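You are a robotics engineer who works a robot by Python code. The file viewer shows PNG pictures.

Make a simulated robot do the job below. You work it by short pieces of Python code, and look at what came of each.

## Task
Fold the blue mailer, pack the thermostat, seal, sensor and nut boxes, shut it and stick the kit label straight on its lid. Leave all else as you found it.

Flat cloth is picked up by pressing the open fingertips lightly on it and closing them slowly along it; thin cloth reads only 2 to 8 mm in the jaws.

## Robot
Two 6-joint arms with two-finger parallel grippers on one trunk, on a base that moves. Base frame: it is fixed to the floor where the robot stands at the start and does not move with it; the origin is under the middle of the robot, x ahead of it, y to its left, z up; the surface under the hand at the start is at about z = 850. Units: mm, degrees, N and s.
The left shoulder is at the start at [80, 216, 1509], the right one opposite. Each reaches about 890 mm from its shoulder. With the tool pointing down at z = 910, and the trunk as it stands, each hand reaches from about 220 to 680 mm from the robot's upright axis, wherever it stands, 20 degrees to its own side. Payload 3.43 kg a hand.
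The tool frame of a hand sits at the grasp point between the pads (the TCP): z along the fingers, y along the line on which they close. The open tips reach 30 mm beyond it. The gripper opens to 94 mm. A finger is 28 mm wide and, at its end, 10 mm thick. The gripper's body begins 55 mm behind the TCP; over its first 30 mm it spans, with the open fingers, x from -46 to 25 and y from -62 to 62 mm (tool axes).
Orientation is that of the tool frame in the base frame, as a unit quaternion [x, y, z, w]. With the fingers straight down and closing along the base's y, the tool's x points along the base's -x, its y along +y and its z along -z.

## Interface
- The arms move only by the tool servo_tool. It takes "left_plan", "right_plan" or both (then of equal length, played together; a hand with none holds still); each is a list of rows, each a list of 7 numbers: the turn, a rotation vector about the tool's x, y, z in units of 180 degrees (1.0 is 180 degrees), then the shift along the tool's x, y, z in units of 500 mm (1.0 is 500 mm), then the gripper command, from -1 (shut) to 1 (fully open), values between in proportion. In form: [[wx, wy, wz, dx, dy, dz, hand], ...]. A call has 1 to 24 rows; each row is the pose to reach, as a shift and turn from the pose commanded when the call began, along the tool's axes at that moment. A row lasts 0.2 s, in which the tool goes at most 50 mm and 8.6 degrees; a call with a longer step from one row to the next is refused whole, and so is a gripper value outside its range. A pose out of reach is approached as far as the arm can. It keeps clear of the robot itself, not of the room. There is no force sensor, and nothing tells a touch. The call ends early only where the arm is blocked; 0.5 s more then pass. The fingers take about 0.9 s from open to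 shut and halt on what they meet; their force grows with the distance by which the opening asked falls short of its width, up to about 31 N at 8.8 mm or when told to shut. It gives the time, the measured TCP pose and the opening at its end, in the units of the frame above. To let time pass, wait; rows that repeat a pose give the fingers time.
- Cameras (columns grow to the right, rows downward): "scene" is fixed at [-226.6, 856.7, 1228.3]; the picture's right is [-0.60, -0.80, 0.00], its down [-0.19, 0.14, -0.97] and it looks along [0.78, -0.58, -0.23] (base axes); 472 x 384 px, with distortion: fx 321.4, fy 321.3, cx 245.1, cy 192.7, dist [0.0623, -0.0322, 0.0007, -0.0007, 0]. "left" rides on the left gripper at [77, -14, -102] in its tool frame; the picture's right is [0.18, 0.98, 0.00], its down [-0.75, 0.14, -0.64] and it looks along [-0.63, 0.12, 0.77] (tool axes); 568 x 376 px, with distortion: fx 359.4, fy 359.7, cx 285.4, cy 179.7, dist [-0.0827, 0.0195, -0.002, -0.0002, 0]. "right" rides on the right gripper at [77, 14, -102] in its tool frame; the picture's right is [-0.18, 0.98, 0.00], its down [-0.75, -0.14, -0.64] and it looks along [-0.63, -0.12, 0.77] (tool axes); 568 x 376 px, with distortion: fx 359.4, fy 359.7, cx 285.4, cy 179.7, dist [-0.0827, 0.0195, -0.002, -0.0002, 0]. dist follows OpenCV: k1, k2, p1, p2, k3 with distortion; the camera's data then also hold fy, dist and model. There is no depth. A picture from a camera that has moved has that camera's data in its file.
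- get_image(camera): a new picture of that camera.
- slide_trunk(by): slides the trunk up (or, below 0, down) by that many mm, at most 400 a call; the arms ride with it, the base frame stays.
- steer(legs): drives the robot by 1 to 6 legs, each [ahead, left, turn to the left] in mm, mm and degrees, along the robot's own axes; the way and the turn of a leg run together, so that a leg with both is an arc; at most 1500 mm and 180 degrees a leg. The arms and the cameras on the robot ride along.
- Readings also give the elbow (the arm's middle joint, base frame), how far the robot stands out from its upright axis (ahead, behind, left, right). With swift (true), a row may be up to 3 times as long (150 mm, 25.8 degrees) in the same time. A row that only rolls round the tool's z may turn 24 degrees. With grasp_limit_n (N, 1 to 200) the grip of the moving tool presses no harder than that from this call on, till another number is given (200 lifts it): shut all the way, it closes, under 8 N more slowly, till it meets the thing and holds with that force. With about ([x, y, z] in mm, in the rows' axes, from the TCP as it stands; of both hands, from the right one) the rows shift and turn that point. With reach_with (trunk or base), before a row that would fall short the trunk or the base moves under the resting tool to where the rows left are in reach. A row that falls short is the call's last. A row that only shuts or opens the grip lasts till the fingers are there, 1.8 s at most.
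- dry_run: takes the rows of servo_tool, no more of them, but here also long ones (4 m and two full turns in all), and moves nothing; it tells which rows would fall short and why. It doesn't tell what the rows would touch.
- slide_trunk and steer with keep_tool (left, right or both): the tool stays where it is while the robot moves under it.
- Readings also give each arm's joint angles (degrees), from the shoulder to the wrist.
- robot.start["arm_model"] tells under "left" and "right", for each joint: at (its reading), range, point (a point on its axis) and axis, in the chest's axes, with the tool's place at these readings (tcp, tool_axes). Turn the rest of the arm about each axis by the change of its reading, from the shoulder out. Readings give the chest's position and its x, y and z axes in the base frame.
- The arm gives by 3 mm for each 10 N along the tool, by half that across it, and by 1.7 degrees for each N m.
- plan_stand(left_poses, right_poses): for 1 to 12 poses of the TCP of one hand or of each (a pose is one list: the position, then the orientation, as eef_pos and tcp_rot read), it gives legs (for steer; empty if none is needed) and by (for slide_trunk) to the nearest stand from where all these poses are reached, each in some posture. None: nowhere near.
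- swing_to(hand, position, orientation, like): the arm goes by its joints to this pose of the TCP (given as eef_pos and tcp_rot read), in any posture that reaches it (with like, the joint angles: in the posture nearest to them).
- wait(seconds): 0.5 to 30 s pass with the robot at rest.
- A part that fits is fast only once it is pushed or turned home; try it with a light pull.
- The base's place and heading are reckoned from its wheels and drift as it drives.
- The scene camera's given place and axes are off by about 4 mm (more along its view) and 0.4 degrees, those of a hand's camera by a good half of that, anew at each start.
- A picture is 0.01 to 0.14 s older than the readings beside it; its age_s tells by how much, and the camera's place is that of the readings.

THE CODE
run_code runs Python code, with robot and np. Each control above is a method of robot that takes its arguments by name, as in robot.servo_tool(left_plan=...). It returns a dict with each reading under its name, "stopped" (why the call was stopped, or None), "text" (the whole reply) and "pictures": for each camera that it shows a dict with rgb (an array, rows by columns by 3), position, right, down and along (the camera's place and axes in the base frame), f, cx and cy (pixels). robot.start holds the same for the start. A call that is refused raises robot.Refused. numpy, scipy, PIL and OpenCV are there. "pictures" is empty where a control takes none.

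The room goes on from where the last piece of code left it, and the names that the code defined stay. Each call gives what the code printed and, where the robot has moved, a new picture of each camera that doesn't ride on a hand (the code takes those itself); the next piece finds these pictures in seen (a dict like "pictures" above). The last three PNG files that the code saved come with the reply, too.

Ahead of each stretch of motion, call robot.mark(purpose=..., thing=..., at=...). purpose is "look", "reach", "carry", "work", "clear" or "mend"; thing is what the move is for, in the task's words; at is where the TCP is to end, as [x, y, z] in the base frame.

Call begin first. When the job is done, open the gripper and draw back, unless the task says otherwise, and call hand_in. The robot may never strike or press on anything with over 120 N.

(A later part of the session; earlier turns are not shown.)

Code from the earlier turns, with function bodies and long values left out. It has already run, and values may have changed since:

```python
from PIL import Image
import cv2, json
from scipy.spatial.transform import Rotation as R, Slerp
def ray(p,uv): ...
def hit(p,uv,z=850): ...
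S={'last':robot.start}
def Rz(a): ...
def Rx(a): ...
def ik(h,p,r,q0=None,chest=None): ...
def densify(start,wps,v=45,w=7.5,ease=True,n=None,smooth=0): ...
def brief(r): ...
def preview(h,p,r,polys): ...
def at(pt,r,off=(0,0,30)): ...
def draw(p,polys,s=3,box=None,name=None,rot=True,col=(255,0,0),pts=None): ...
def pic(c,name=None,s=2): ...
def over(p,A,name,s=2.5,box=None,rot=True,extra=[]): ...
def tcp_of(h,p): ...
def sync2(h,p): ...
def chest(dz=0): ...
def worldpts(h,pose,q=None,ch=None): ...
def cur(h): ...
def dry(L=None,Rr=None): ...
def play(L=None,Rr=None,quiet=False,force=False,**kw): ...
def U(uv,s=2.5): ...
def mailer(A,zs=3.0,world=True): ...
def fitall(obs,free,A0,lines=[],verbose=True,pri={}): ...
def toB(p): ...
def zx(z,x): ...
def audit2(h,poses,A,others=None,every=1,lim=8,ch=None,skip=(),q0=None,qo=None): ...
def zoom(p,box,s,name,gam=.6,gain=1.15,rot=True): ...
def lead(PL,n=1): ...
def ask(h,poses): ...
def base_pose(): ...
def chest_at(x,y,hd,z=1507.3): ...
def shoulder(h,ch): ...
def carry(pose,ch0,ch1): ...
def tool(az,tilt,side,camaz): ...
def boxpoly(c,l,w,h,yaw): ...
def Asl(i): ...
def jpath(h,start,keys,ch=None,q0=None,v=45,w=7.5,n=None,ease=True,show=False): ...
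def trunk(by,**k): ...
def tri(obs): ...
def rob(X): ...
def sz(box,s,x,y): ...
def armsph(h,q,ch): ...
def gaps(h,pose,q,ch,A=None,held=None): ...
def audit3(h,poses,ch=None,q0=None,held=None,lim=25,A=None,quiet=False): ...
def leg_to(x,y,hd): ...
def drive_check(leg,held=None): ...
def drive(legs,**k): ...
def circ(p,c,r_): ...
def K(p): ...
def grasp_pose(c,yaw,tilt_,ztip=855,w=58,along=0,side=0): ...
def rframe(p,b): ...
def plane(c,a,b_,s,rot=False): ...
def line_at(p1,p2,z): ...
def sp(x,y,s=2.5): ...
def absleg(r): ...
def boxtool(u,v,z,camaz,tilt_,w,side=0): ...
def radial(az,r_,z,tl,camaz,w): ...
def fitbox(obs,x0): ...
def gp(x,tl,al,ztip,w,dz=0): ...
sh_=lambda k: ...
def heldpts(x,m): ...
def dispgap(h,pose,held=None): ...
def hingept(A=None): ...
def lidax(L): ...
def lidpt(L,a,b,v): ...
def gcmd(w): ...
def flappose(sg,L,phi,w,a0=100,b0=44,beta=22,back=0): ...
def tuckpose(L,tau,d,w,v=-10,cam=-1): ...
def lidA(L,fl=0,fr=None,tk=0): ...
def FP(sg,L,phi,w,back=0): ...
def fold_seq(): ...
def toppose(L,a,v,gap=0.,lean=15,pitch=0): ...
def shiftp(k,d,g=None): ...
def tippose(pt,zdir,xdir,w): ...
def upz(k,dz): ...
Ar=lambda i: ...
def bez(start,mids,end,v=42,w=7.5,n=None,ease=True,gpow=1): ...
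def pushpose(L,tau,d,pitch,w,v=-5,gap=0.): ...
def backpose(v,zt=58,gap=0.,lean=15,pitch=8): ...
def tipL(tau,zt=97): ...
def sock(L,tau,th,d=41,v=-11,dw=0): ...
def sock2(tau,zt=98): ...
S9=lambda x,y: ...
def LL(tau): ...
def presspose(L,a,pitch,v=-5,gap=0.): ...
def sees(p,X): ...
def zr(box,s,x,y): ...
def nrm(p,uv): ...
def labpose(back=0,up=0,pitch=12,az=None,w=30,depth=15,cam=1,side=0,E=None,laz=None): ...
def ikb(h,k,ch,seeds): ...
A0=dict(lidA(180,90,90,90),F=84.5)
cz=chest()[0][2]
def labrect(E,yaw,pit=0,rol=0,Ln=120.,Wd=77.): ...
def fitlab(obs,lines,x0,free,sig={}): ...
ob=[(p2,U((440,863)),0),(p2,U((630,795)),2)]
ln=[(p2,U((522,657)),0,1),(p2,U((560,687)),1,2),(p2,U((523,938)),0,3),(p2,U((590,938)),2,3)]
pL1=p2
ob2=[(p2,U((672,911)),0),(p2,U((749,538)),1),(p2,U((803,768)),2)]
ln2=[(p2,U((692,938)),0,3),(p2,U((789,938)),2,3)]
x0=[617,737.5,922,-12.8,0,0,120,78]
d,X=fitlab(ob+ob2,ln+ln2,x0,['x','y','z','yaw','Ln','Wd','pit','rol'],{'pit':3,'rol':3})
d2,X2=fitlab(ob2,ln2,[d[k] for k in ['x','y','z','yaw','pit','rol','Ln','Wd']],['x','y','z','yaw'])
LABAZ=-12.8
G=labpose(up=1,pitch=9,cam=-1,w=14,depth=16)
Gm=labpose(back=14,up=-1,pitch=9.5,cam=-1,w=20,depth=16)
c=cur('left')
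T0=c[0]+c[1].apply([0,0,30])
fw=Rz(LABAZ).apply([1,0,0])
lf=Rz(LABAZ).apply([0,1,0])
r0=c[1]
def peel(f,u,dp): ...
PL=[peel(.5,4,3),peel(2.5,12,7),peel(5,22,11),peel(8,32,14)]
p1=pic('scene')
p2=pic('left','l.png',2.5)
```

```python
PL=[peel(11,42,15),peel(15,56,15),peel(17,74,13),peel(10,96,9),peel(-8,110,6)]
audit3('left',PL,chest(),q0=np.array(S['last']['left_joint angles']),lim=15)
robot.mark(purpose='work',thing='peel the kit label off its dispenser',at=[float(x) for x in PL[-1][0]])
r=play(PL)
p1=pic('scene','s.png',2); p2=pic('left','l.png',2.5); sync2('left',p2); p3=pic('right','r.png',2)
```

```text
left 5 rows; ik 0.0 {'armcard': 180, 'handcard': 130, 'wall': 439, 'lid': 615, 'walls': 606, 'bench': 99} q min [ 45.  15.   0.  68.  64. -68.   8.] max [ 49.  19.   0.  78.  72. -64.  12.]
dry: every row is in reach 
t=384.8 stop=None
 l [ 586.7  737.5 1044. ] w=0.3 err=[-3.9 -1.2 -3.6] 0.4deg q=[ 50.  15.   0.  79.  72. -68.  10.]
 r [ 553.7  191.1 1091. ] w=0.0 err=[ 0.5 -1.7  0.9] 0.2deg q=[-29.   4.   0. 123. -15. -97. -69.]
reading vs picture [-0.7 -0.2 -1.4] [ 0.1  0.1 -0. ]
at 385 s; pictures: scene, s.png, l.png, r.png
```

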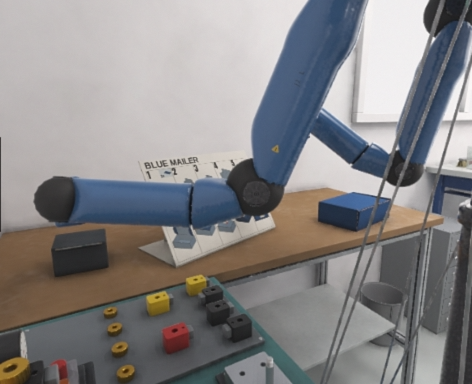

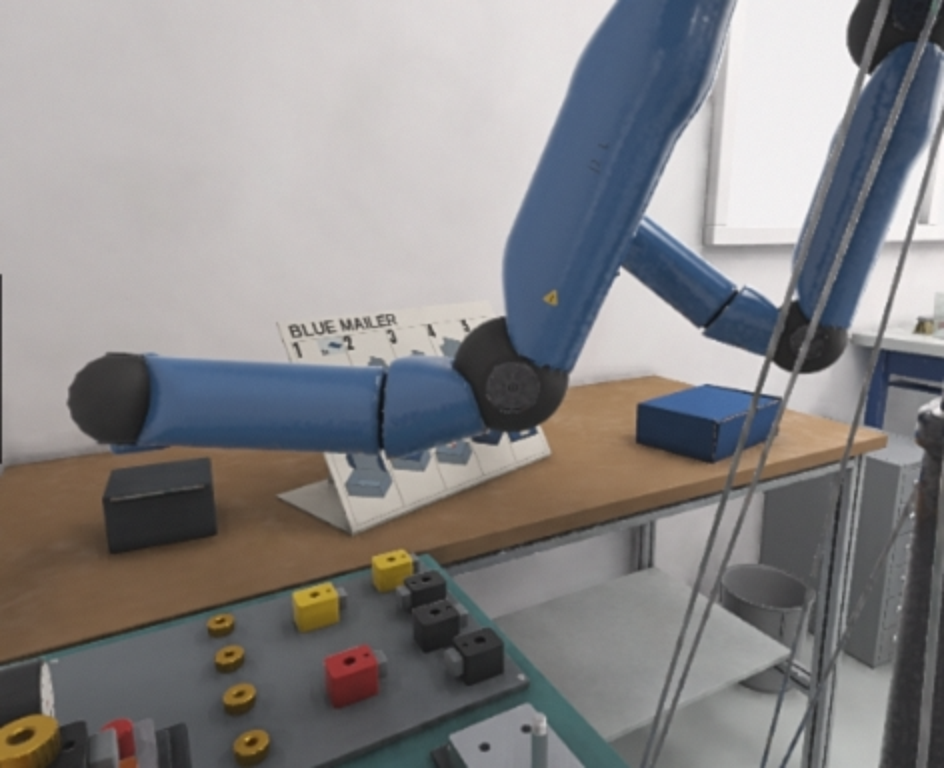

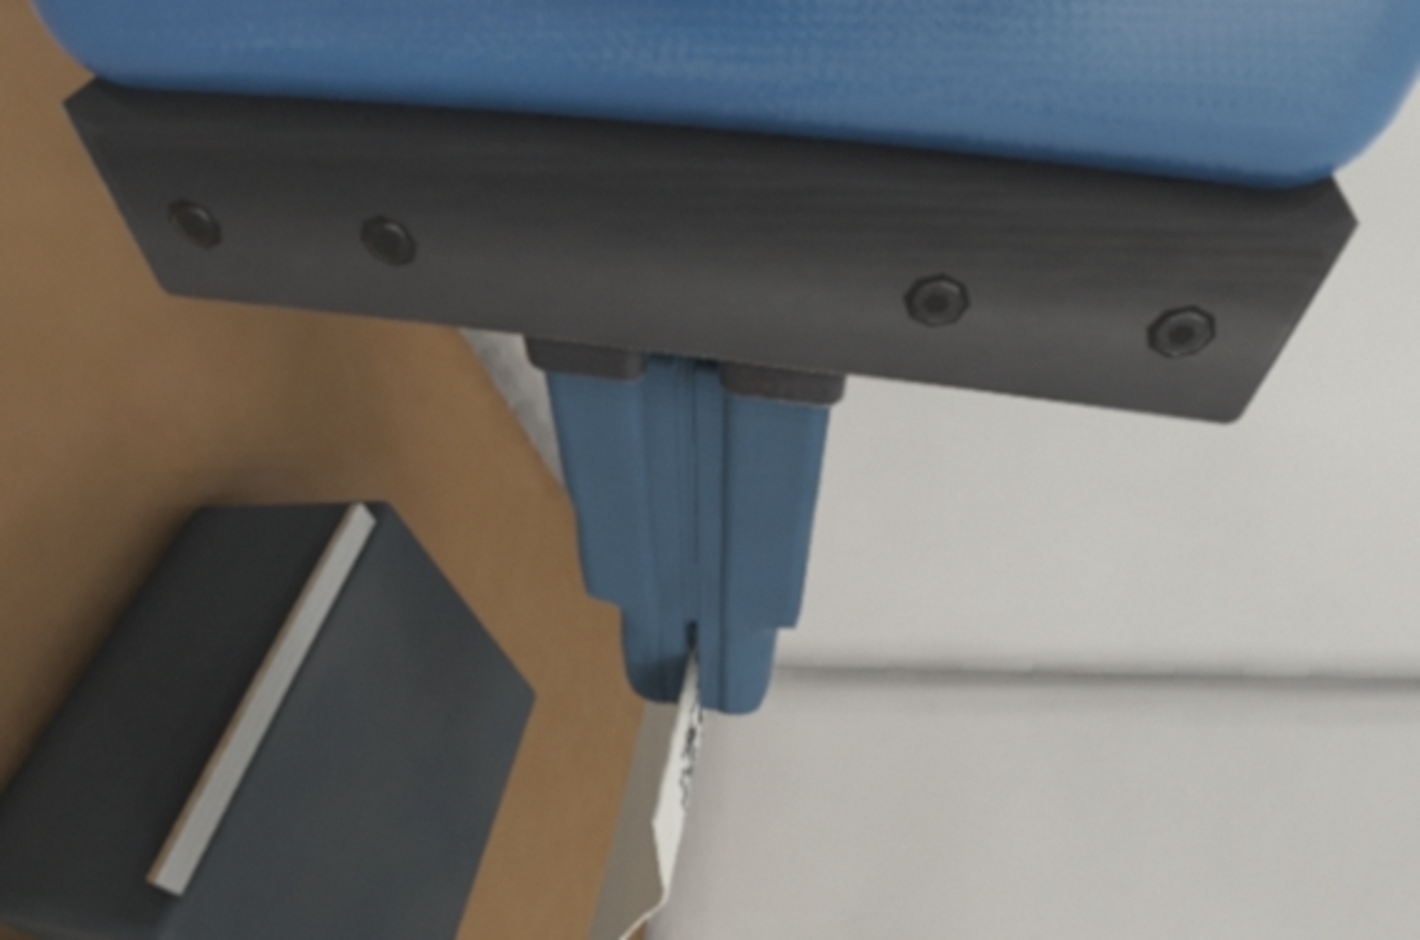

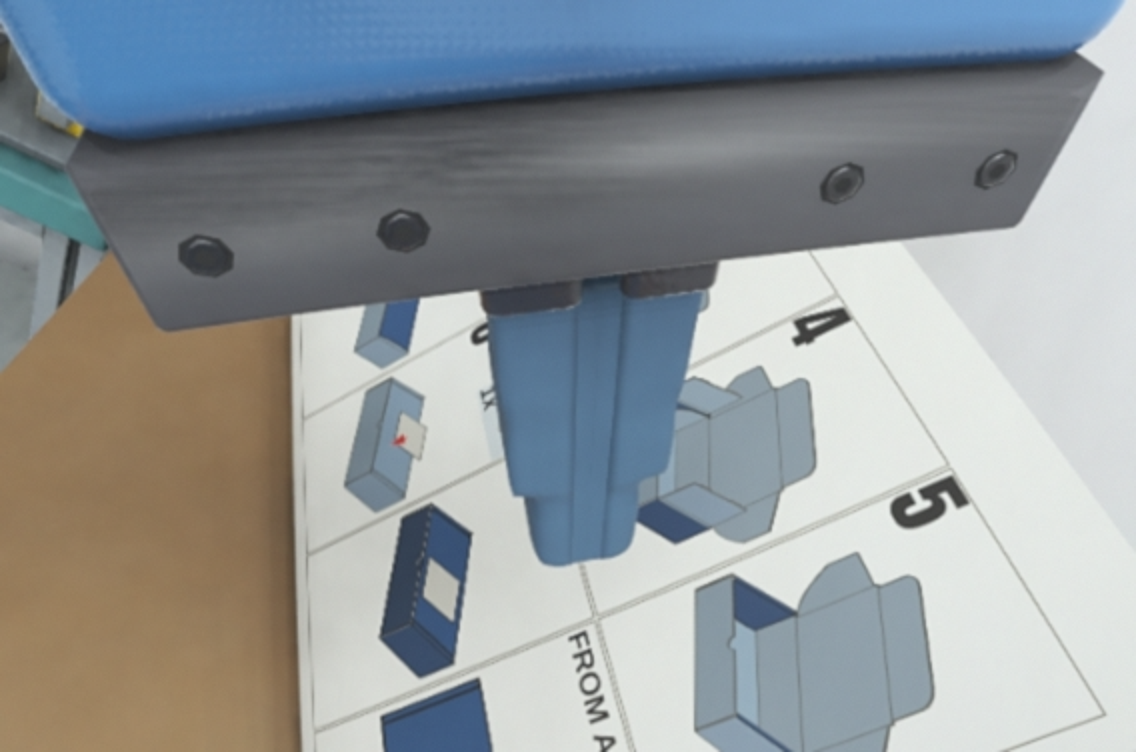

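```python
pL3=p2; tp=tcp_of('left',p2); o=tp[1].inv().apply(p2['position']-tp[0]); print(np.round(o,1))
def trayy(uv,y): d=tp[1].inv().apply(ray(p2,U(uv))[0]); return o+d*(y-o[1])/d[1]
def trayx(uv,x): d=tp[1].inv().apply(ray(p2,U(uv))[0]); return o+d*(x-o[0])/d[0]
print('corner on y=0',np.round(trayy((653,822),0),1),np.round(trayy((695,650),0),1))
for uv in [(653,822),(666,897),(641,924),(622,938)]: print(uv,np.round(trayx(uv,38),1))
d1=tp[1].inv().apply(ray(p2,U((644,705)))[0]); d2=tp[1].inv().apply(ray(p2,U((590,936)))[0]); n=np.cross(d1,d2); n/=np.linalg.norm(n); print('far edge plane',np.round(n,3))
for z in (100,110,120,130): print(z,round(o[1]-(n[0]*(0-o[0])+n[2]*(z-o[2]))/n[1],1))
zoom(p2,(260,0,350,130),8,'l2.png',gam=.8,gain=1.1)
```

```text
[  78.   -14.2 -102.7]
corner on y=0 [39.   0.  12.5] [10.7  0.  17.1]
(653, 822) [38.   0.4 15.6]
(666, 897) [38.  -0.1 50.1]
(641, 924) [38.   5.3 71.2]
(622, 938) [38.   9.9 85.3]
far edge plane [ 0.   1.  -0.2]
100 19.0
110 20.6
120 22.2
130 23.8
at 385 s; pictures: l2.png
```

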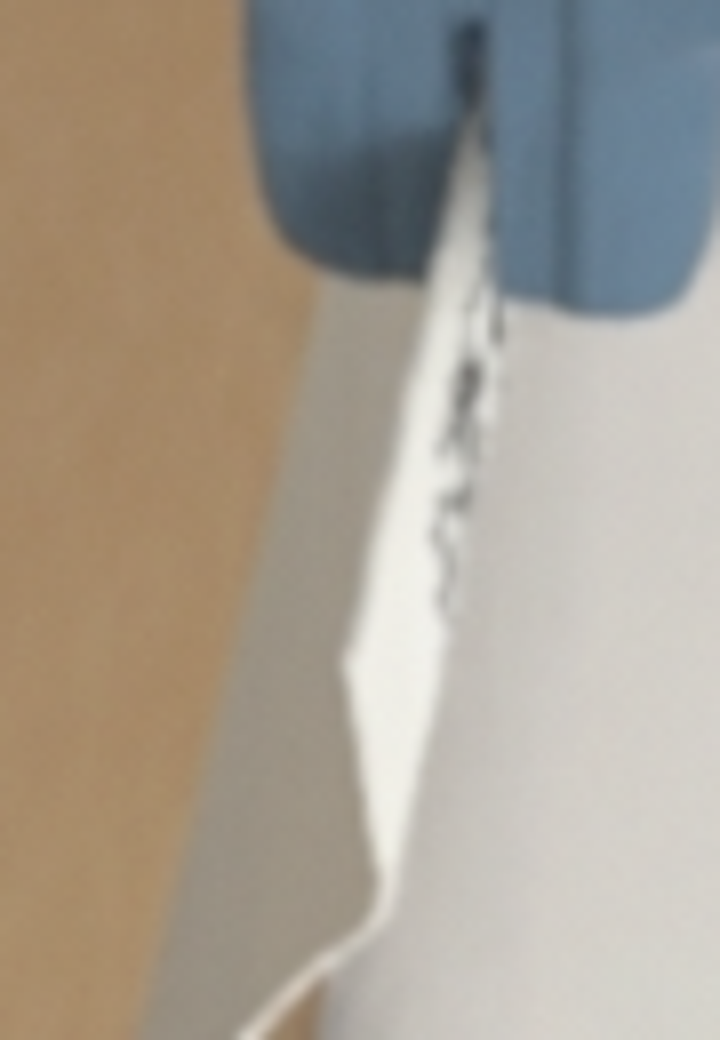

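```python
LABH=np.array([[x,y,z] for x in (-38,0,39) for y,z in ((0,14.5),(0,50),(5,71),(11,90),(17,110),(24,130))],float)
def placepose(zt,pitch=8,u=-44.5,v=-21,yaw=0,w=0,roll=0):
    p_=np.radians(pitch); rb=Rz(yaw)*Rx(roll)*zx((np.cos(p_),0,-np.sin(p_)),(0,-1,0)); return at((u,v,zt),rb,(0,0,30))+(gcmd(w) if w else -1.,)
for st in [(-96,-251,3.4),(-96,-300,3.4),(-130,-280,3.4),(-96,-280,-8)]:
    chH=chest_at(*st,cz); print(st)
    for zt,pt in ((140,8),(93,10),(93,20)):
        k=placepose(zt,pt); o=[]
        for sd in ([-40,-5,0,80,90,45,0],[-40,-5,0,80,-90,-45,165]):
            q,e=ik('left',k[0],k[1],np.array(sd,float),chH); o.append('%s %d'%(np.round(q).astype(int),e))
        print('  ',zt,pt,*o)
    for u in (50,-55):
        k=presspose(180,74.6-u,62,v=-21); print('   right',u,np.round(ik('right',k[0],k[1],np.array([-36,7,0,94,-18,-75,-55.]),chH)[0]))
```

```text
(-96, -251, 3.4)
   140 8 [-44  -7   0  91  95  45   0] 0 [-43  -8   0  94 -78 -45 172] 12
   93 10 [-43  -5   0  82  91  44   9] 0 [-42  -7   0  89 -75 -43 172] 23
   93 20 [-42  -6   0  90 113  45 -12] 0 [-42  -6   0  90 -67 -45 168] 0
   right 50 [-27.  24.   0.  73. -12. -71. -63.]
   right -55 [-34.   8.   0.  95. -15. -79. -58.]
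(-96, -300, 3.4)
   140 8 [-36 -12   0  95  95  37   0] 0 [-35 -12   0  98 -78 -37 172] 9
   93 10 [-36 -10   0  86  89  37   9] 0 [-34 -11   0  92 -76 -35 172] 20
   93 20 [-34 -10   0  94 115  38 -17] 0 [-34 -10   0  94 -65 -38 163] 0
   right 50 [-32.  29.   0.  65. -15. -69. -58.]
   right -55 [-39.  13.   0.  88. -17. -79. -53.]
(-130, -280, 3.4)
   140 8 [-36  -6   0  90  95  37  -1] 0 [-35  -6   0  92 -78 -37 172] 8
   93 10 [-35  -4   0  80  89  37   9] 0 [-34  -5   0  86 -76 -35 172] 19
   93 20 [-34  -4   0  88 115  38 -17] 0 [-34  -4   0  88 -65 -38 163] 0
   right 50 [-28.  32.   0.  59. -13. -66. -61.]
   right -55 [-34.  15.   0.  85. -15. -77. -57.]
(-96, -280, -8)
   140 8 [-30 -17   0 100  94  43   2] 0 [-29 -17   0 103 -78 -42 172] 14
   93 10 [-30 -15   0  91  90  42  10] 0 [-28 -16   0  97 -76 -40 172] 24
   93 20 [-28 -16   0  99 112  42 -12] 0 [-28 -16   0  99 -68 -42 168] 0
   right 50 [-40.  36.   0.  52. -14. -64. -59.]
   right -55 [-46.  18.   0.  81. -15. -76. -56.]
at 385 s; pictures: none, as the robot has not moved
```

```python
c=cur('left'); qL=np.array(S['last']['left_joint angles'])
rT=zx(Rz(-8).apply([np.cos(np.radians(16)),0,-np.sin(np.radians(16))]),Rz(-8).apply([0,-1,0])); TV=(np.array([470.,700,1065]),rT,-1.)
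PL=densify(c,[TV],v=40); Q=audit3('left',PL,chest(),q0=qL,held=LABH); print(np.round(Q[-1])); print(dry(PL))
leg=leg_to(-100,-255,4.0); print(leg)
b=base_pose(); c0=chest(); chs=[(c0[0]+Rz(b[2]).apply([leg[0]*t,leg[1]*t,0]),c0[1]) for t in np.linspace(0,1,15)]
audit3('left',[carry(TV,c0,c_) for c_ in chs],chs,q0=Q[-1],held=LABH);
```

```text
left 5 rows; ik 0.0 {'armcard': 208, 'handcard': 93, 'wall': 393, 'lid': 554, 'walls': 545, 'bench': 140} q min [ 50.  -3.   0.  83.  70. -77.  11.] max [ 60.  12.   0. 104.  72. -69.  16.]
[ 60.  -3.   0. 104.  70. -77.  16.]
dry: every row is in reach 
True
[-191.7910067215211, -447.6116952680587, 0.0]
left 15 rows; ik 0.0 {'armcard': 243, 'handcard': 40, 'wall': 493, 'lid': 274, 'walls': 265, 'bench': 156} q min [ 60.  -3.   0. 104.  70. -77.  16.] max [ 60.  -3.   0. 104.  70. -77.  16.]
at 385 s; pictures: scene
```

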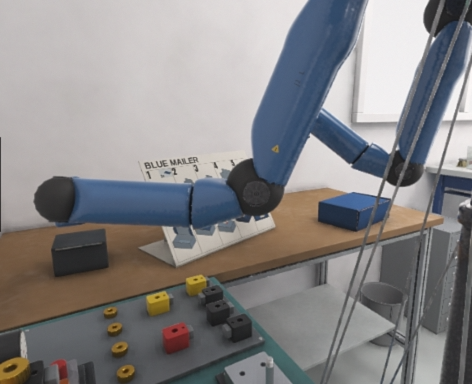

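```python
TV=(np.array([455.,730,1115]),rT,-1.)
PL=densify(c,[TV],v=40); Q=audit3('left',PL,chest(),q0=qL,held=LABH); print(np.round(Q[-1])); print(dry(PL))
audit3('left',[carry(TV,c0,c_) for c_ in chs],chs,q0=Q[-1],held=LABH)
audit3('right',[carry(cur('right'),c0,c_) for c_ in chs],chs);
```

```text
left 5 rows; ik 0.0 {'armcard': 213, 'handcard': 118, 'wall': 395, 'lid': 576, 'walls': 566, 'bench': 146} q min [ 51.   2.   0.  83.  70. -83.  12.] max [ 64.  13.   0. 108.  72. -70.  23.]
[ 64.   2.   0. 108.  70. -83.  23.]
dry: every row is in reach 
True
left 15 rows; ik 0.0 {'armcard': 286, 'handcard': 80, 'wall': 512, 'lid': 321, 'walls': 312, 'bench': 206} q min [ 64.   2.   0. 108.  70. -83.  23.] max [ 64.   2.   0. 108.  70. -83.  23.]
right 15 rows; ik 0.0 {'armcard': 193, 'handcard': 102, 'wall': 433, 'lid': 133, 'walls': 133, 'bench': 209} q min [-30.   5.   0. 123. -15. -97. -68.] max [-30.   5.   0. 123. -15. -97. -68.]
at 385 s; pictures: scene
```

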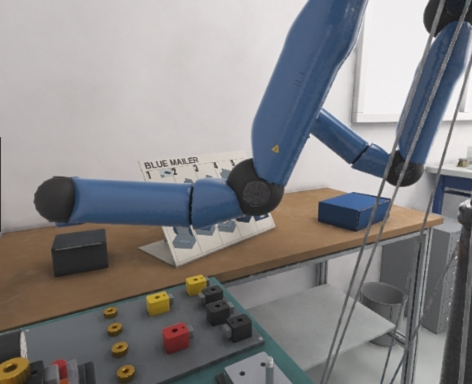

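```python
robot.mark(purpose='carry',thing='kit label',at=[float(x) for x in placepose(93)[0]])
r=play(PL)
r=drive([leg]); brief(r)
p1=pic('scene','s.png',2); p2=pic('left','l.png',2); p3=pic('right'); sync2('left',p2); sync2('right',p3)
over(p3,A0,'r.png',s=2.5);
```

```text
dry: every row is in reach 
t=386.3 stop=None
 l [ 456.1  732.9 1114.1] w=0.3 err=[ 1.1  2.9 -0.9] 0.3deg q=[ 64.   2.   0. 108.  70. -83.  23.]
 r [ 553.4  191.  1091.2] w=0.0 err=[ 0.2 -1.8  1.1] 0.2deg q=[-29.   4.   0. 123. -15. -97. -69.]
base [-100.9 -258.4    2.9] t 390.2 stopped None
t=390.2 stop=None
 l [ 304.3  260.9 1114.4] w=0.3 err=[1.7 1.3 0.6] 0.4deg q=[ 64.   2.   0. 108.  70. -84.  24.]
 r [ 386.9 -282.5 1090.6] w=0.0 err=[-2.  -3.   2.2] 0.2deg q=[-29.   4.   0. 123. -15. -97. -69.]
reading vs picture [ 0.  -0.6 -1.7] [-0.  0.  0.]
reading vs picture [-1.6 -0.2  0.9] [-0.  -0.1  0.1]
at 390 s; pictures: scene, s.png, l.png, r.png
```

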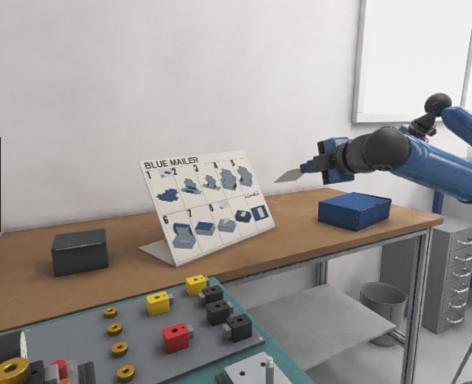

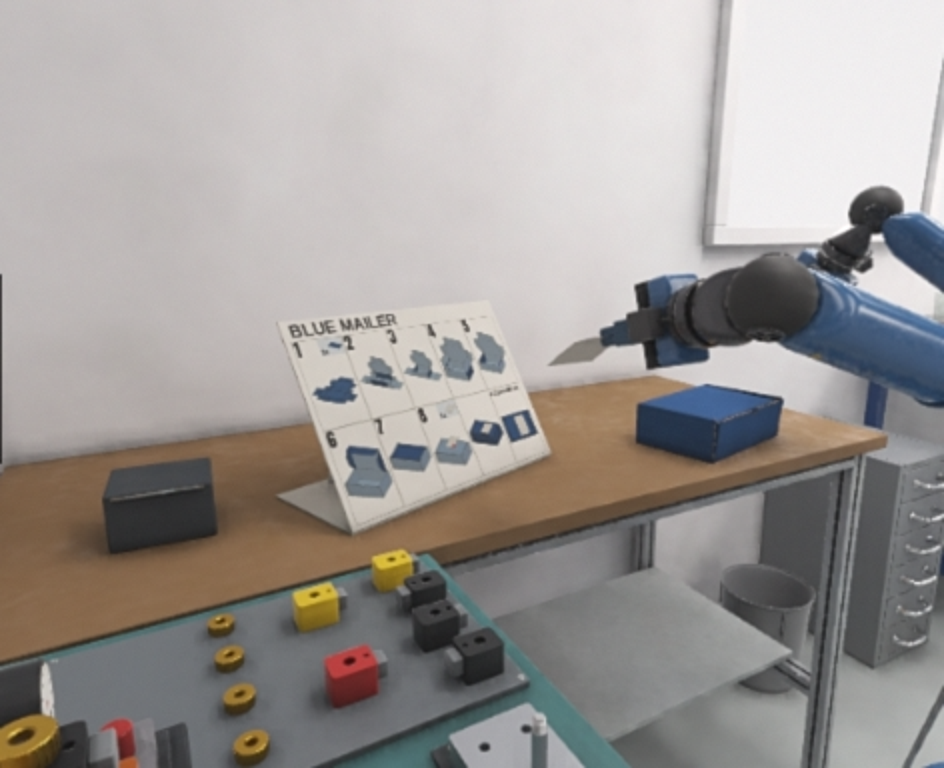

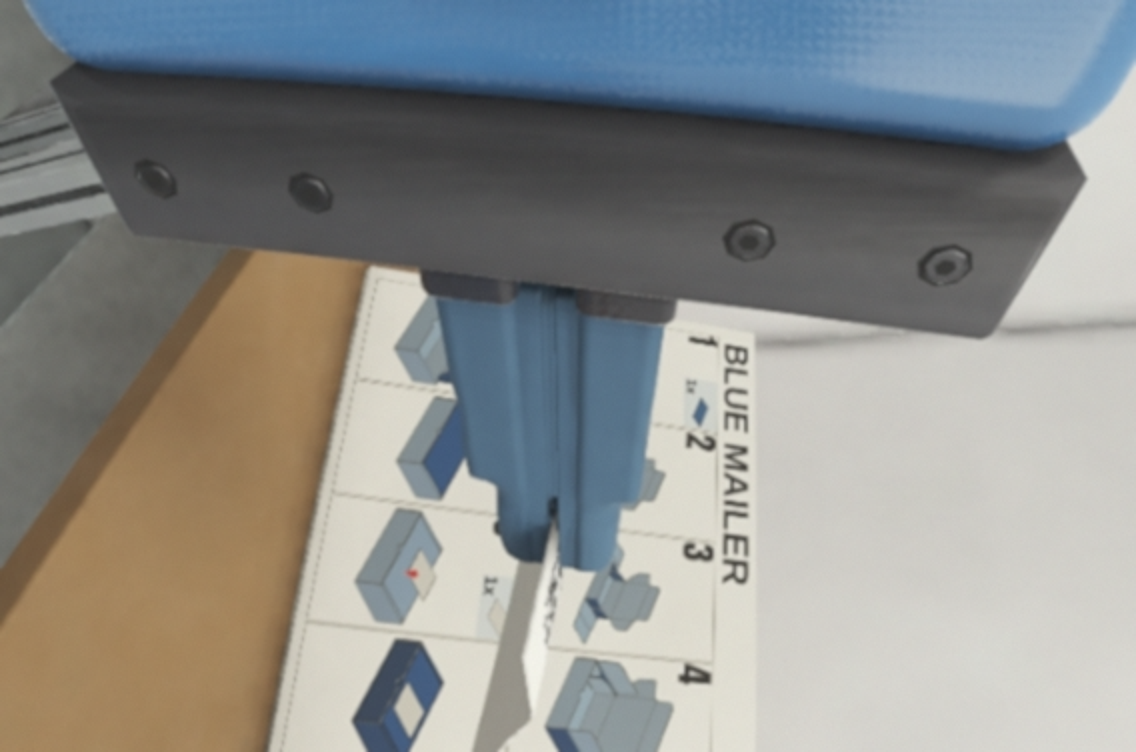

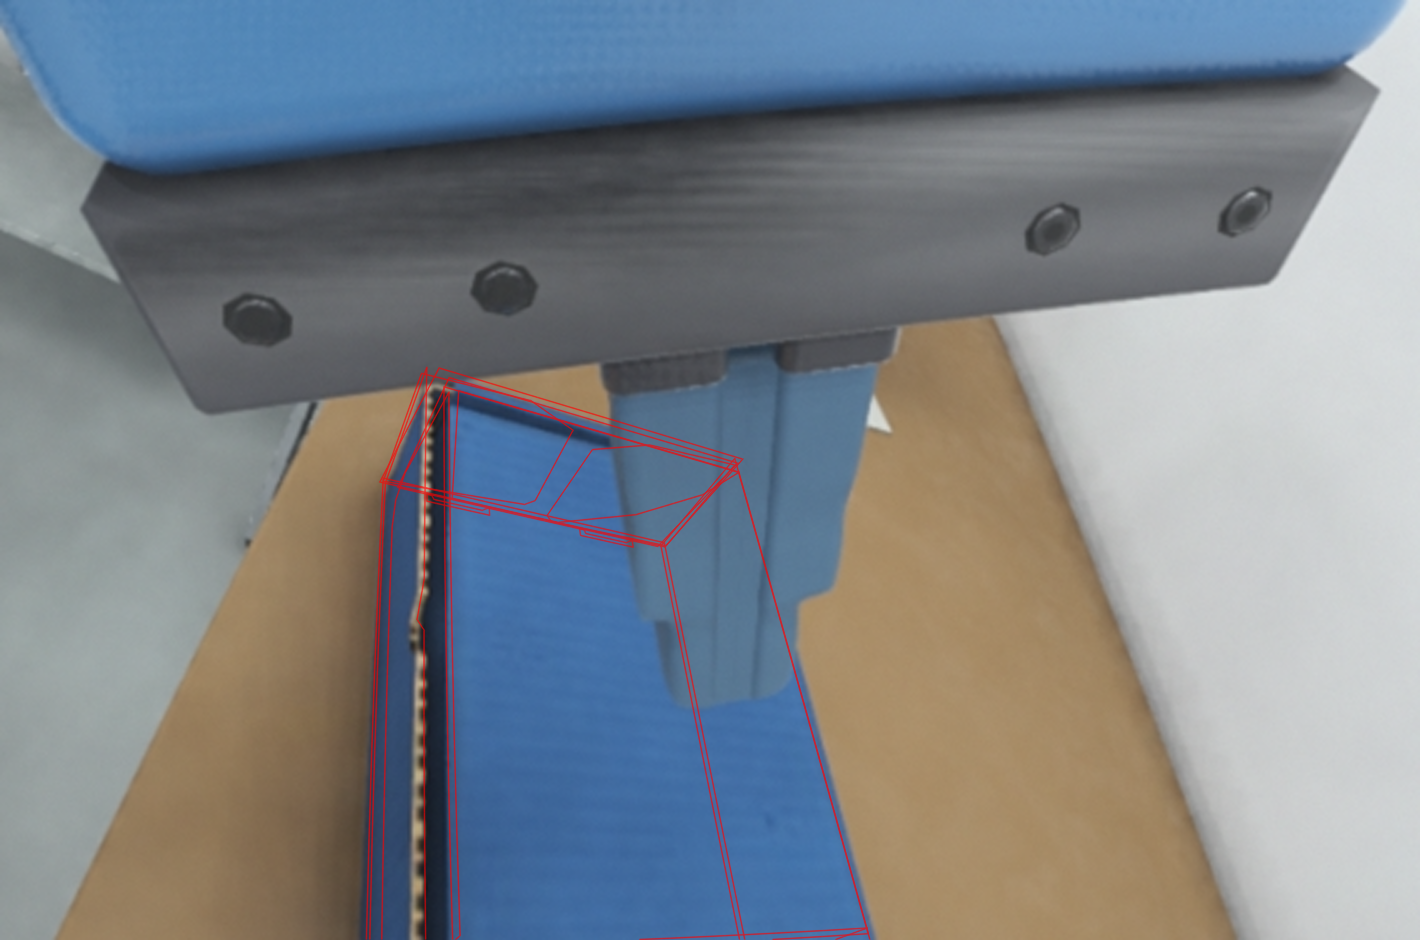

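```python
oR_=[(p3,U((418,650)),'F',5),(p3,U((424,594)),'F',3),(p3,U((430,386)),'F',2),(p3,U((382,490)),'F',1)]
lR=[(p3,U((361,935)),'F',0,1),(p3,U((418,935)),'F',5,6),(p3,U((448,935)),'Lid',2,3),(p3,U((451,420)),'Lid',2,3),(p3,U((800,655)),'Lid',0,1),(p3,U((876,935)),'Lid',0,1),(p3,U((607,420)),'oL',2,3)]
A2=fitall(oR_,['x','y','th','F','Lid'],A0,lR,pri={'F':2,'Lid':2}); print(A2['Lid']+A2['Bk'])
c=cur('left'); qL=np.array(S['last']['left_joint angles']); qRn=np.array(S['last']['right_joint angles'])
HV=placepose(142,9,u=-48); qH,e=ik('left',HV[0],HV[1],np.array([-44,-7,0,91,95,45,0.])); print(np.round(qH),e)
for q2m,q4m in ((-10,104),(-14,108)):
    PL=jpath('left',c,[('q',[20,q2m,0,q4m+3,84,-30,12],-1.),('q',[-15,q2m-1,0,q4m-2,90,11,5],-1.),HV+(qH,)],q0=qL,v=46,w=8)
    Q=audit3('left',PL,chest(),q0=qL,held=LABH,lim=20)
    for k,q in zip(PL,Q): print(np.round(k[0]),np.round(k[1].apply([0,0,1]),2),np.round(k[1].apply([1,0,0])[2],2),np.round(q))
    print(dry(PL))
```

```text
{'x': 476.9, 'y': -188.7, 'th': 4.4, 'F': 84.2, 'Lid': 87.9} res [-1.4  1.   0.5 -0.3  0.5  2.9 -2.2 -1.8 -1.6  0.1  0.5 -1.1  3.8  3.8  3.7]
179.24332310880192
[-42.  -8.   0.  93.  98.  44.  -2.] 8.779650350179603e-12
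left 14 rows; ik 0.0 {'armcard': 310, 'handcard': 139, 'wall': 384, 'lid': 26, 'walls': 38, 'bench': 94} q min [-42. -11.   0.  93.  71. -80.  -2.] max [ 61.   1.   0. 108.  98.  44.  23.]
[ 319.  246. 1114.] [ 1.  -0.2 -0.2] 0.0 [ 61.   1.   0. 108.  71. -80.  23.]
[ 348.  214. 1111.] [ 1.  -0.2 -0.2] 0.01 [ 55.  -2.   0. 108.  74. -72.  21.]
[ 373.  179. 1109.] [ 1.  -0.2 -0.1] 0.01 [ 49.  -4.   0. 108.  76. -64.  19.]
[ 396.  143. 1107.] [ 1.  -0.2 -0.1] 0.02 [ 41.  -7.   0. 108.  79. -55.  17.]
[ 417.  105. 1105.] [ 1.  -0.2 -0. ] 0.04 [ 33.  -8.   0. 107.  81. -46.  15.]
[ 435.   66. 1105.] [ 1.  -0.1  0. ] 0.05 [ 24. -10.   0. 107.  83. -35.  13.]
[ 450.   26. 1106.] [ 1.  -0.1  0.1] 0.06 [ 15. -10.   0. 107.  85. -24.  11.]
[ 458.  -16. 1098.] [ 1.  -0.1  0.1] 0.08 [  5. -11.   0. 106.  87. -13.   9.]
[ 460.  -57. 1086.] [ 1.  -0.1  0.1] 0.09 [ -4. -11.   0. 104.  88.  -2.   7.]
[ 454.  -96. 1070.] [ 1. -0.  0.] 0.09 [-13. -11.   0. 102.  90.   9.   5.]
[ 444. -133. 1051.] [ 1.  0. -0.] 0.08 [-22. -11.   0. 100.  92.  19.   3.]
[ 430. -168. 1030.] [ 1.   0.  -0.1] 0.06 [-30. -10.   0.  98.  94.  29.   1.]
[ 412. -201. 1008.] [ 1.   0.1 -0.1] 0.02 [-39.  -9.   0.  95.  97.  39.  -1.]
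[ 401. -216.  997.] [ 1.   0.1 -0.2] 0.0 [-42.  -8.   0.  93.  98.  44.  -2.]
dry: every row is in reach 
True
left 13 rows; ik 0.0 {'armcard': 335, 'handcard': 161, 'wall': 409, 'lid': 26, 'walls': 38, 'bench': 94} q min [-42. -15.   0.  93.  71. -80.  -2.] max [ 62.   0.   0. 111.  98.  44.  23.]
[ 317.  243. 1114.] [ 1.  -0.2 -0.2] 0.0 [ 62.   0.   0. 109.  71. -80.  23.]
[ 341.  205. 1111.] [ 1.  -0.2 -0.2] 0.01 [ 55.  -3.   0. 110.  74. -73.  21.]
[ 363.  166. 1108.] [ 1.  -0.2 -0.1] 0.02 [ 49.  -7.   0. 110.  76. -64.  19.]
[ 383.  125. 1106.] [ 1.  -0.2 -0.1] 0.03 [ 41. -10.   0. 111.  79. -55.  17.]
[ 400.   84. 1105.] [ 1.  -0.1  0. ] 0.04 [ 31. -13.   0. 111.  81. -44.  15.]
[ 417.   42. 1108.] [ 1.  -0.1  0.1] 0.06 [ 21. -14.   0. 111.  84. -31.  12.]
[ 430.   -0. 1108.] [ 1.  -0.1  0.1] 0.07 [ 10. -14.   0. 110.  86. -18.  10.]
[ 435.  -43. 1096.] [ 1.  -0.1  0.1] 0.09 [ -1. -15.   0. 109.  87.  -6.   8.]
[ 431.  -84. 1077.] [ 1. -0.  0.] 0.09 [-11. -15.   0. 107.  89.   6.   6.]
[ 422. -122. 1055.] [ 1. -0. -0.] 0.08 [-21. -15.   0. 104.  91.  18.   4.]
[ 415. -160. 1032.] [ 1.   0.  -0.1] 0.06 [-30. -13.   0. 100.  94.  29.   1.]
[ 407. -197. 1008.] [ 1.   0.1 -0.1] 0.02 [-39. -10.   0.  96.  97.  39.  -1.]
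[ 401. -216.  997.] [ 1.   0.1 -0.2] 0.0 [-42.  -8.   0.  93.  98.  44.  -2.]
dry: every row is in reach 
True
at 390 s; pictures: scene
```

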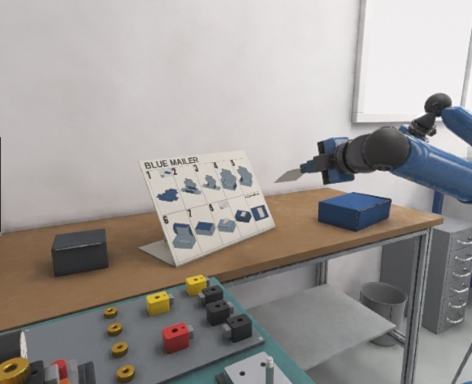

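```python
PL=jpath('left',c,[('q',[20,-10,0,107,84,-30,12],-1.),('q',[-15,-11,0,102,90,11,5],-1.),HV+(qH,)],q0=qL,v=42,w=8)
cr=cur('right'); RW=at((15,-78,185),zx((np.cos(np.radians(62)),0,-np.sin(np.radians(62))),(0,-1,0)),(0,0,30))+(-1.,)
PRs=densify(cr,[RW],v=14,n=9); PR=[cr]*3+PRs; PR+=[PR[-1]]*(len(PL)-len(PR))
audit2('left',PL,A0,PR,q0=qL,lim=10); audit2('right',PR,A0,PL,q0=qRn,lim=10)
from scipy.spatial import cKDTree
for i,(a,b) in enumerate(zip(PL,PR)):
    Xa=np.vstack(list(worldpts('left',a).values())+[a[0]+a[1].apply(LABH)]); Xb=np.vstack(list(worldpts('right',b).values())); print(i,round(cKDTree(Xa).query(Xb)[0].min()),end='; ')
print(dry(PL,PR))
```

```text
left 15 rows, ik 0.0 min [-42. -11.   0.  93.  71. -80.  -2.] max [ 62.   1.   0. 108.  98.  44.  23.] step 10.0 end [-42.  -8.   0.  93.  98.  44.  -2.]
right 15 rows, ik 0.0 min [-29.   4.   0. 100. -15. -98. -71.] max [-24.  18.   0. 123. -10. -92. -69.] step 3.0 end [-24.  18.   0. 100. -10. -92. -71.]
0 409; 1 378; 2 345; 3 310; 4 271; 5 231; 6 189; 7 147; 8 104; 9 65; 10 34; 11 40; 12 35; 13 32; 14 44; dry: every row is in reach 
True
at 390 s; pictures: scene
```

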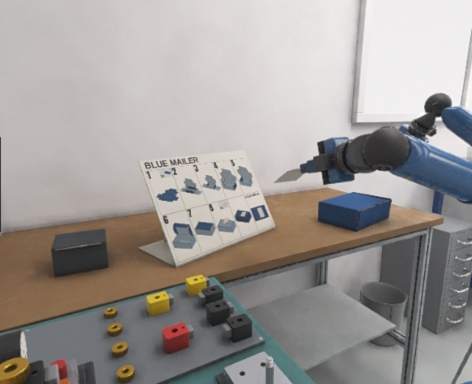

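```python
def labpolys(k):
    pr=[(0,14.5),(0,50),(5,71),(11,90),(17,110),(24,130)]
    return [k[0]+k[1].apply([[39,y,z] for y,z in pr]+[[-37,y,z] for y,z in pr[::-1]])]
ims=[]
for u,v,z in ((0,-95,215),(-20,-100,215),(15,-110,205)):
    RW=at((u,v,z),zx((np.cos(np.radians(62)),0,-np.sin(np.radians(62))),(0,-1,0)),(0,0,30))+(-1.,)
    PRs=densify(cr,[RW],v=14,n=9); PR=[cr]*3+PRs; PR+=[PR[-1]]*(len(PL)-len(PR))
    print([round(cKDTree(np.vstack(list(worldpts('left',a).values())+[a[0]+a[1].apply(LABH)])).query(np.vstack(list(worldpts('right',b).values())))[0].min()) for a,b in zip(PL,PR)][8:])
    M=mailer(A0); ims.append(preview('right',RW[0],RW[1],[M['Lid'],M['F'],M['oL'],M['oR']]+labpolys(HV)))
Image.fromarray(np.hstack(ims)).save('pv.png')
```

```text
[117, 79, 48, 42, 53, 43, 52]
[121, 84, 48, 29, 47, 41, 46]
[126, 92, 64, 54, 67, 53, 58]
at 390 s; pictures: pv.png
```

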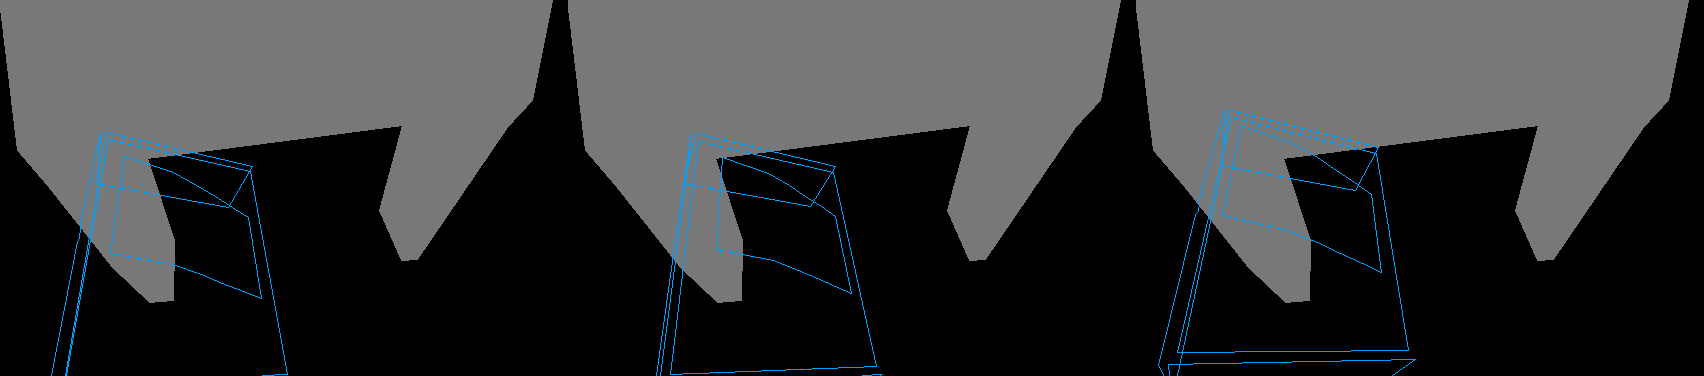

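```python
RW=at((5,-100,215),zx((np.cos(np.radians(62)),0,-np.sin(np.radians(62))),(0,-1,0)),(0,0,30))+(-1.,)
PRs=densify(cr,[RW],v=14,n=8); PR=[cr]*2+PRs; PR+=[PR[-1]]*(len(PL)-len(PR))
robot.mark(purpose='carry',thing='kit label',at=[float(x) for x in placepose(93)[0]])
r=play(PL,PR)
p1=pic('scene'); p2=pic('left','l.png',2); p3=pic('right','r.png',2.5); sync2('left',p2); sync2('right',p3)
zoom(p1,(300,150,440,245),8,'s.png',gam=.7,gain=1.1,rot=False)
```

```text
dry: every row is in reach 
t=393.6 stop=None
 l [ 399.7 -215.6  995.7] w=0.3 err=[-1.4  0.  -1. ] 0.2deg q=[-43.  -8.   0.  93.  98.  44.  -2.]
 r [ 475.6 -289.8 1090.7] w=0.0 err=[ 0.1 -0.7 -0.8] 0.2deg q=[-21.  18.   0. 107. -10. -98. -74.]
reading vs picture [-1.8 -0.9 -1.7] [-0.1  0.2 -0. ]
reading vs picture [-0.6 -1.1 -1.4] [0.2 0.1 0.1]
at 394 s; pictures: scene, l.png, r.png, s.png
```

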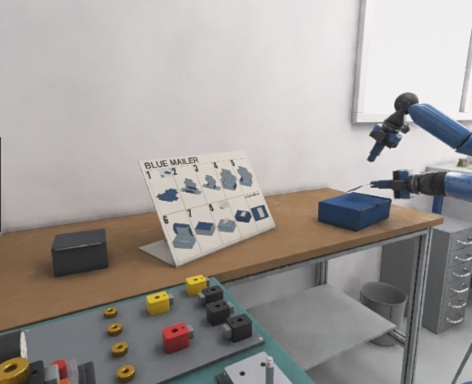

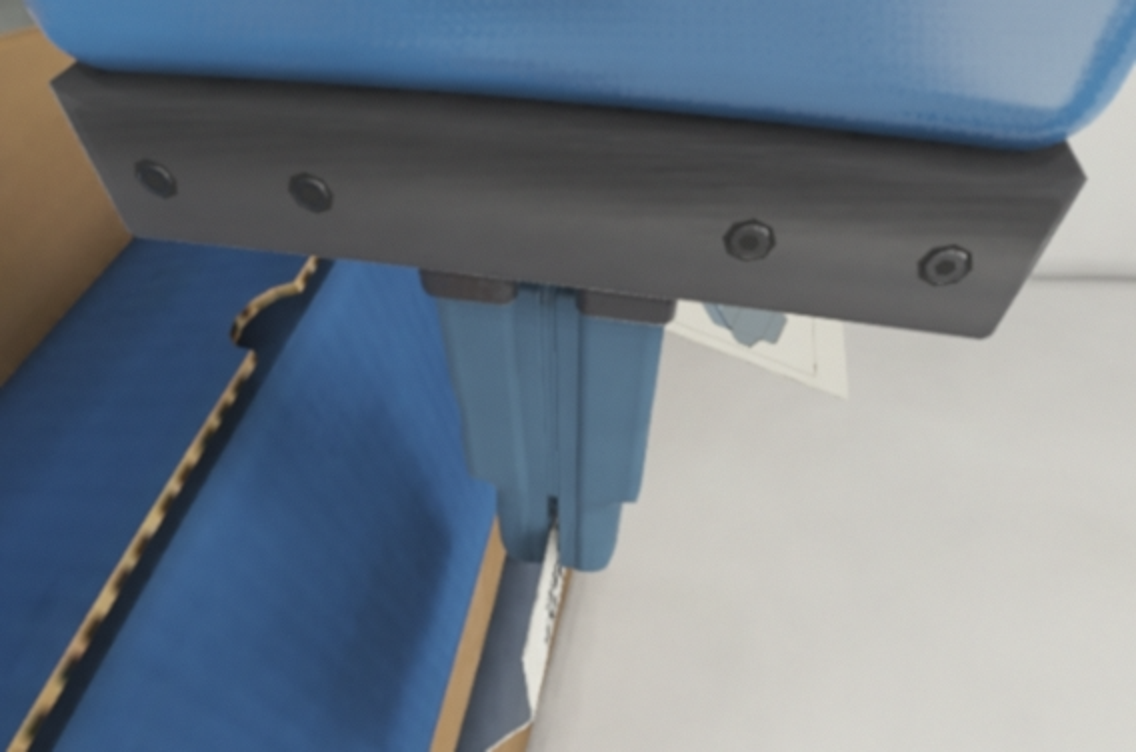

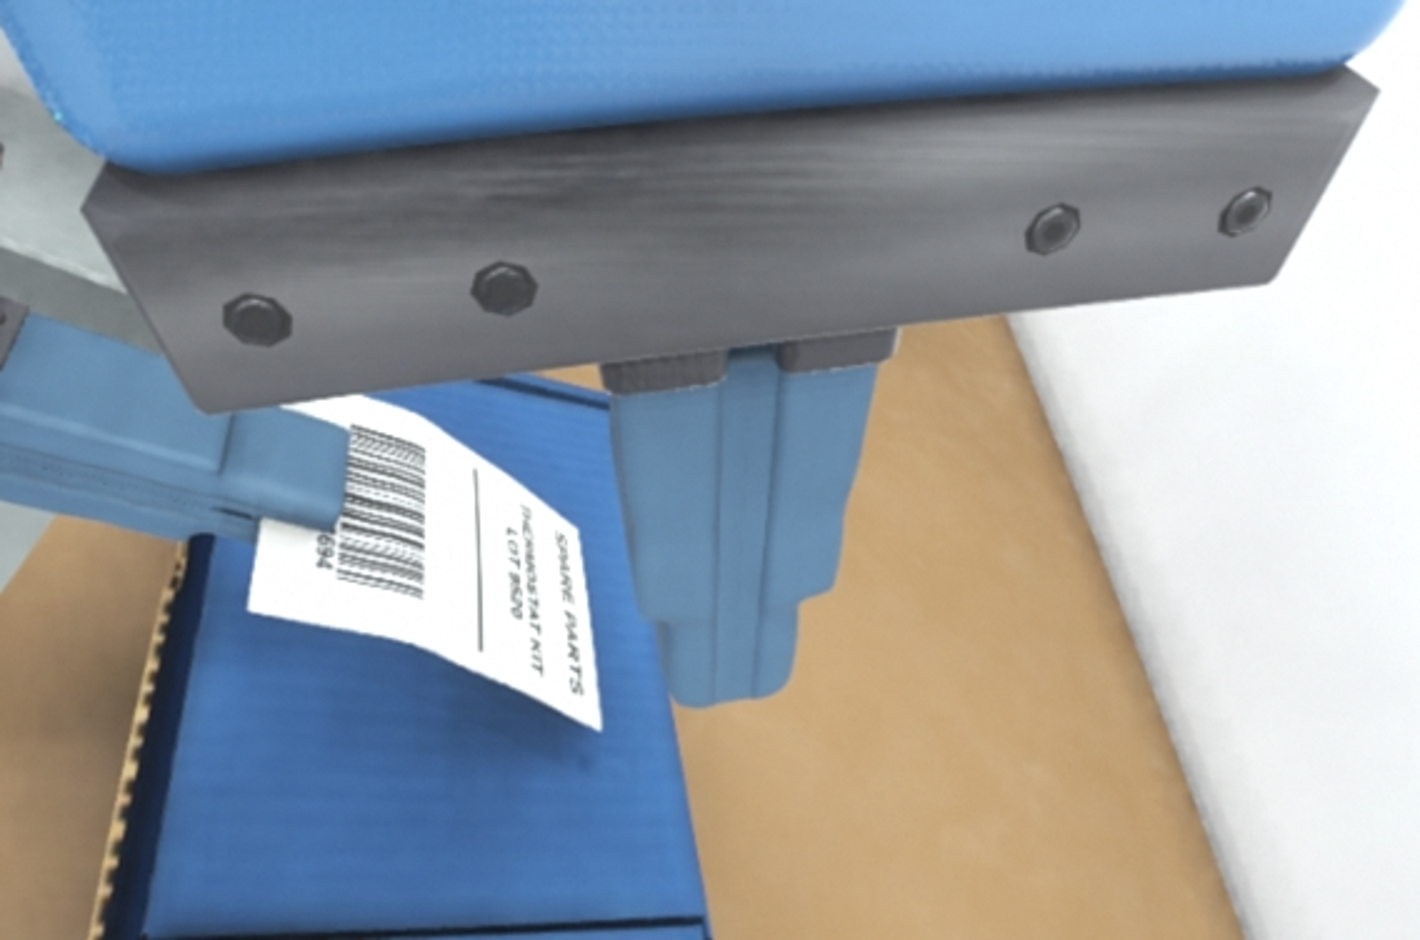

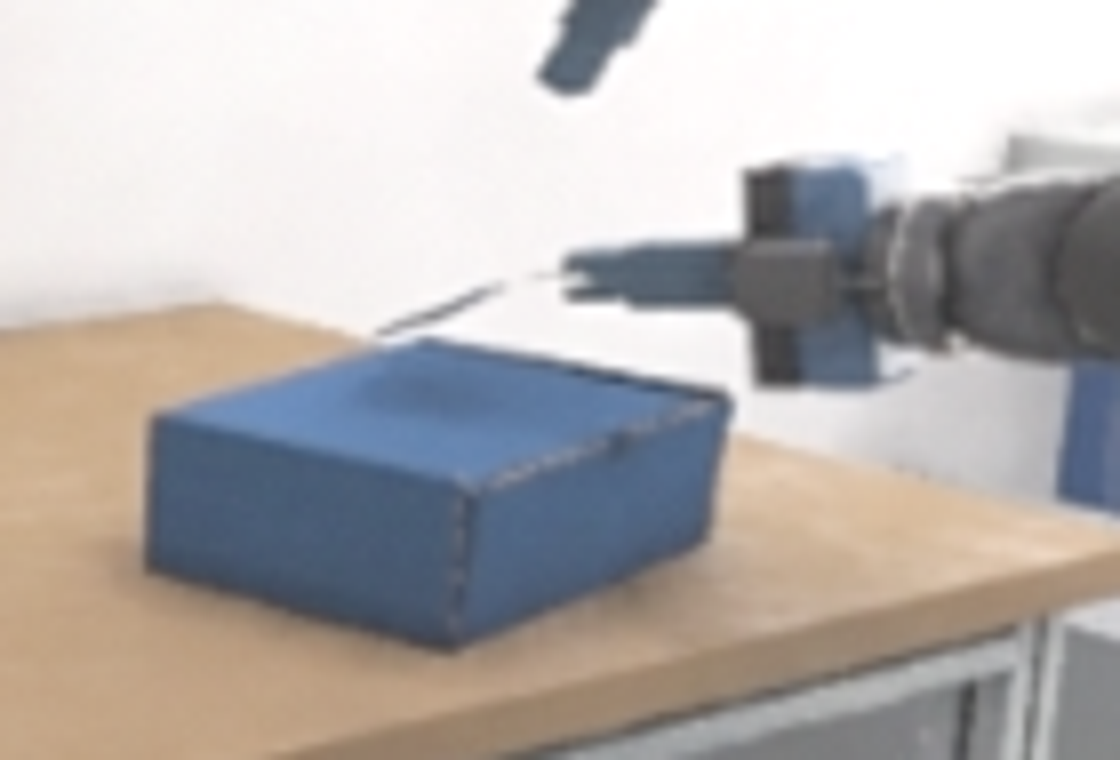

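```python
from scipy.ndimage import map_coordinates, gaussian_filter
def edgepts(p,a,b,n=14,half=3.0,chan=None,sign=0):
    """subpixel edge points along a-b (2.5x upright picture coordinates)"""
    a=U(a)[0]; b=U(b)[0]; im=p['rgb'].astype(float); g=im.mean(2) if chan is None else im@np.array(chan,float)
    t=(b-a)/np.linalg.norm(b-a); nn=np.array([-t[1],t[0]]); s=np.arange(-half,half+.01,.1); out=[]
    for f in np.linspace(0,1,n):
        c_=a+(b-a)*f; pr=np.mean([map_coordinates(g,[(c_+k*t)[1]+s*nn[1],(c_+k*t)[0]+s*nn[0]],order=3,mode='nearest') for k in (-1,0,1)],0)
        d=np.gradient(pr); d=np.abs(d) if sign==0 else d*sign; w=np.clip(d-.5*d.max(),0,None); out.append(c_+nn*(w@s/w.sum()))
    return np.array(out)
def linefit(X):
    m=X.mean(0); v=np.linalg.svd(X-m)[2][0]; return m,v,np.std((X-m)@np.array([-v[1],v[0]]))
def plan_edge(p,E,z):
    X=toB(hit(p,E,850+z))[:,:2]; m,v,s=linefit(X); ang=np.degrees(np.arctan2(v[1],v[0])); return np.round(m,1),round((ang+45)%90-45,2),round(s,2)
EL={'front':edgepts(p3,(212,545),(146,920)),'back':edgepts(p3,(674,720),(703,900),chan=(1,0,-1)),'right':edgepts(p3,(170,933),(680,916),half=2),'left':edgepts(p3,(490,384),(600,406),half=2),'wall':edgepts(p3,(178,560),(96,915),half=2,chan=(1,0,-1))}
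for k,E in EL.items(): print(k,plan_edge(p3,E,77))
LE={'near':(edgepts(p3,(259,530),(249,602),n=8),144),'far':(edgepts(p3,(578,540),(601,718)),103),'rightA':(edgepts(p3,(258,612),(360,631)),141),'leftA':(edgepts(p3,(365,397),(405,409),n=5),138),'rightB':(edgepts(p3,(450,655),(590,724)),115),'leftB':(edgepts(p3,(450,435),(570,522)),115)}
for k,(E,z) in LE.items(): print(k,plan_edge(p3,E,z))
print('camera',np.round(toB(p3['position'])))
im=draw(p3,[],2.5,None,None,rot=False).copy()
for E in list(EL.values())+[v[0] for v in LE.values()]:
    for q in E: cv2.circle(im,tuple(((q+.5)*2.5-.5).round().astype(int).tolist()),1,(255,0,0),-1)
Image.fromarray(im[::-1,::-1][340:,:800]).resize((1400,1050),Image.BICUBIC).save('r.png')
```

```text
front (array([-72.8, -54.2]), np.float64(-0.14), np.float64(0.13))
back (array([ 77.9, -74. ]), np.float64(-0.11), np.float64(0.06))
right (array([  -4.4, -107.8]), np.float64(0.24), np.float64(0.07))
left (array([ 42.7, 106.2]), np.float64(2.5), np.float64(0.24))
wall (array([-81.6, -56.8]), np.float64(-0.94), np.float64(0.22))
near (array([-63.5, -48.3]), np.float64(-0.23), np.float64(0.02))
far (array([ 38. , -25.9]), np.float64(-0.05), np.float64(0.18))
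rightA (array([-50. , -59.7]), np.float64(-5.31), np.float64(0.06))
leftA (array([-35.6,  18.3]), np.float64(-8.22), np.float64(0.06))
rightB (array([  8.5, -57.9]), np.float64(-23.32), np.float64(0.3))
leftB (array([ 9.9, 19.7]), np.float64(-35.68), np.float64(0.41))
camera [ -71. -177.  325.]
at 394 s; pictures: r.png
```

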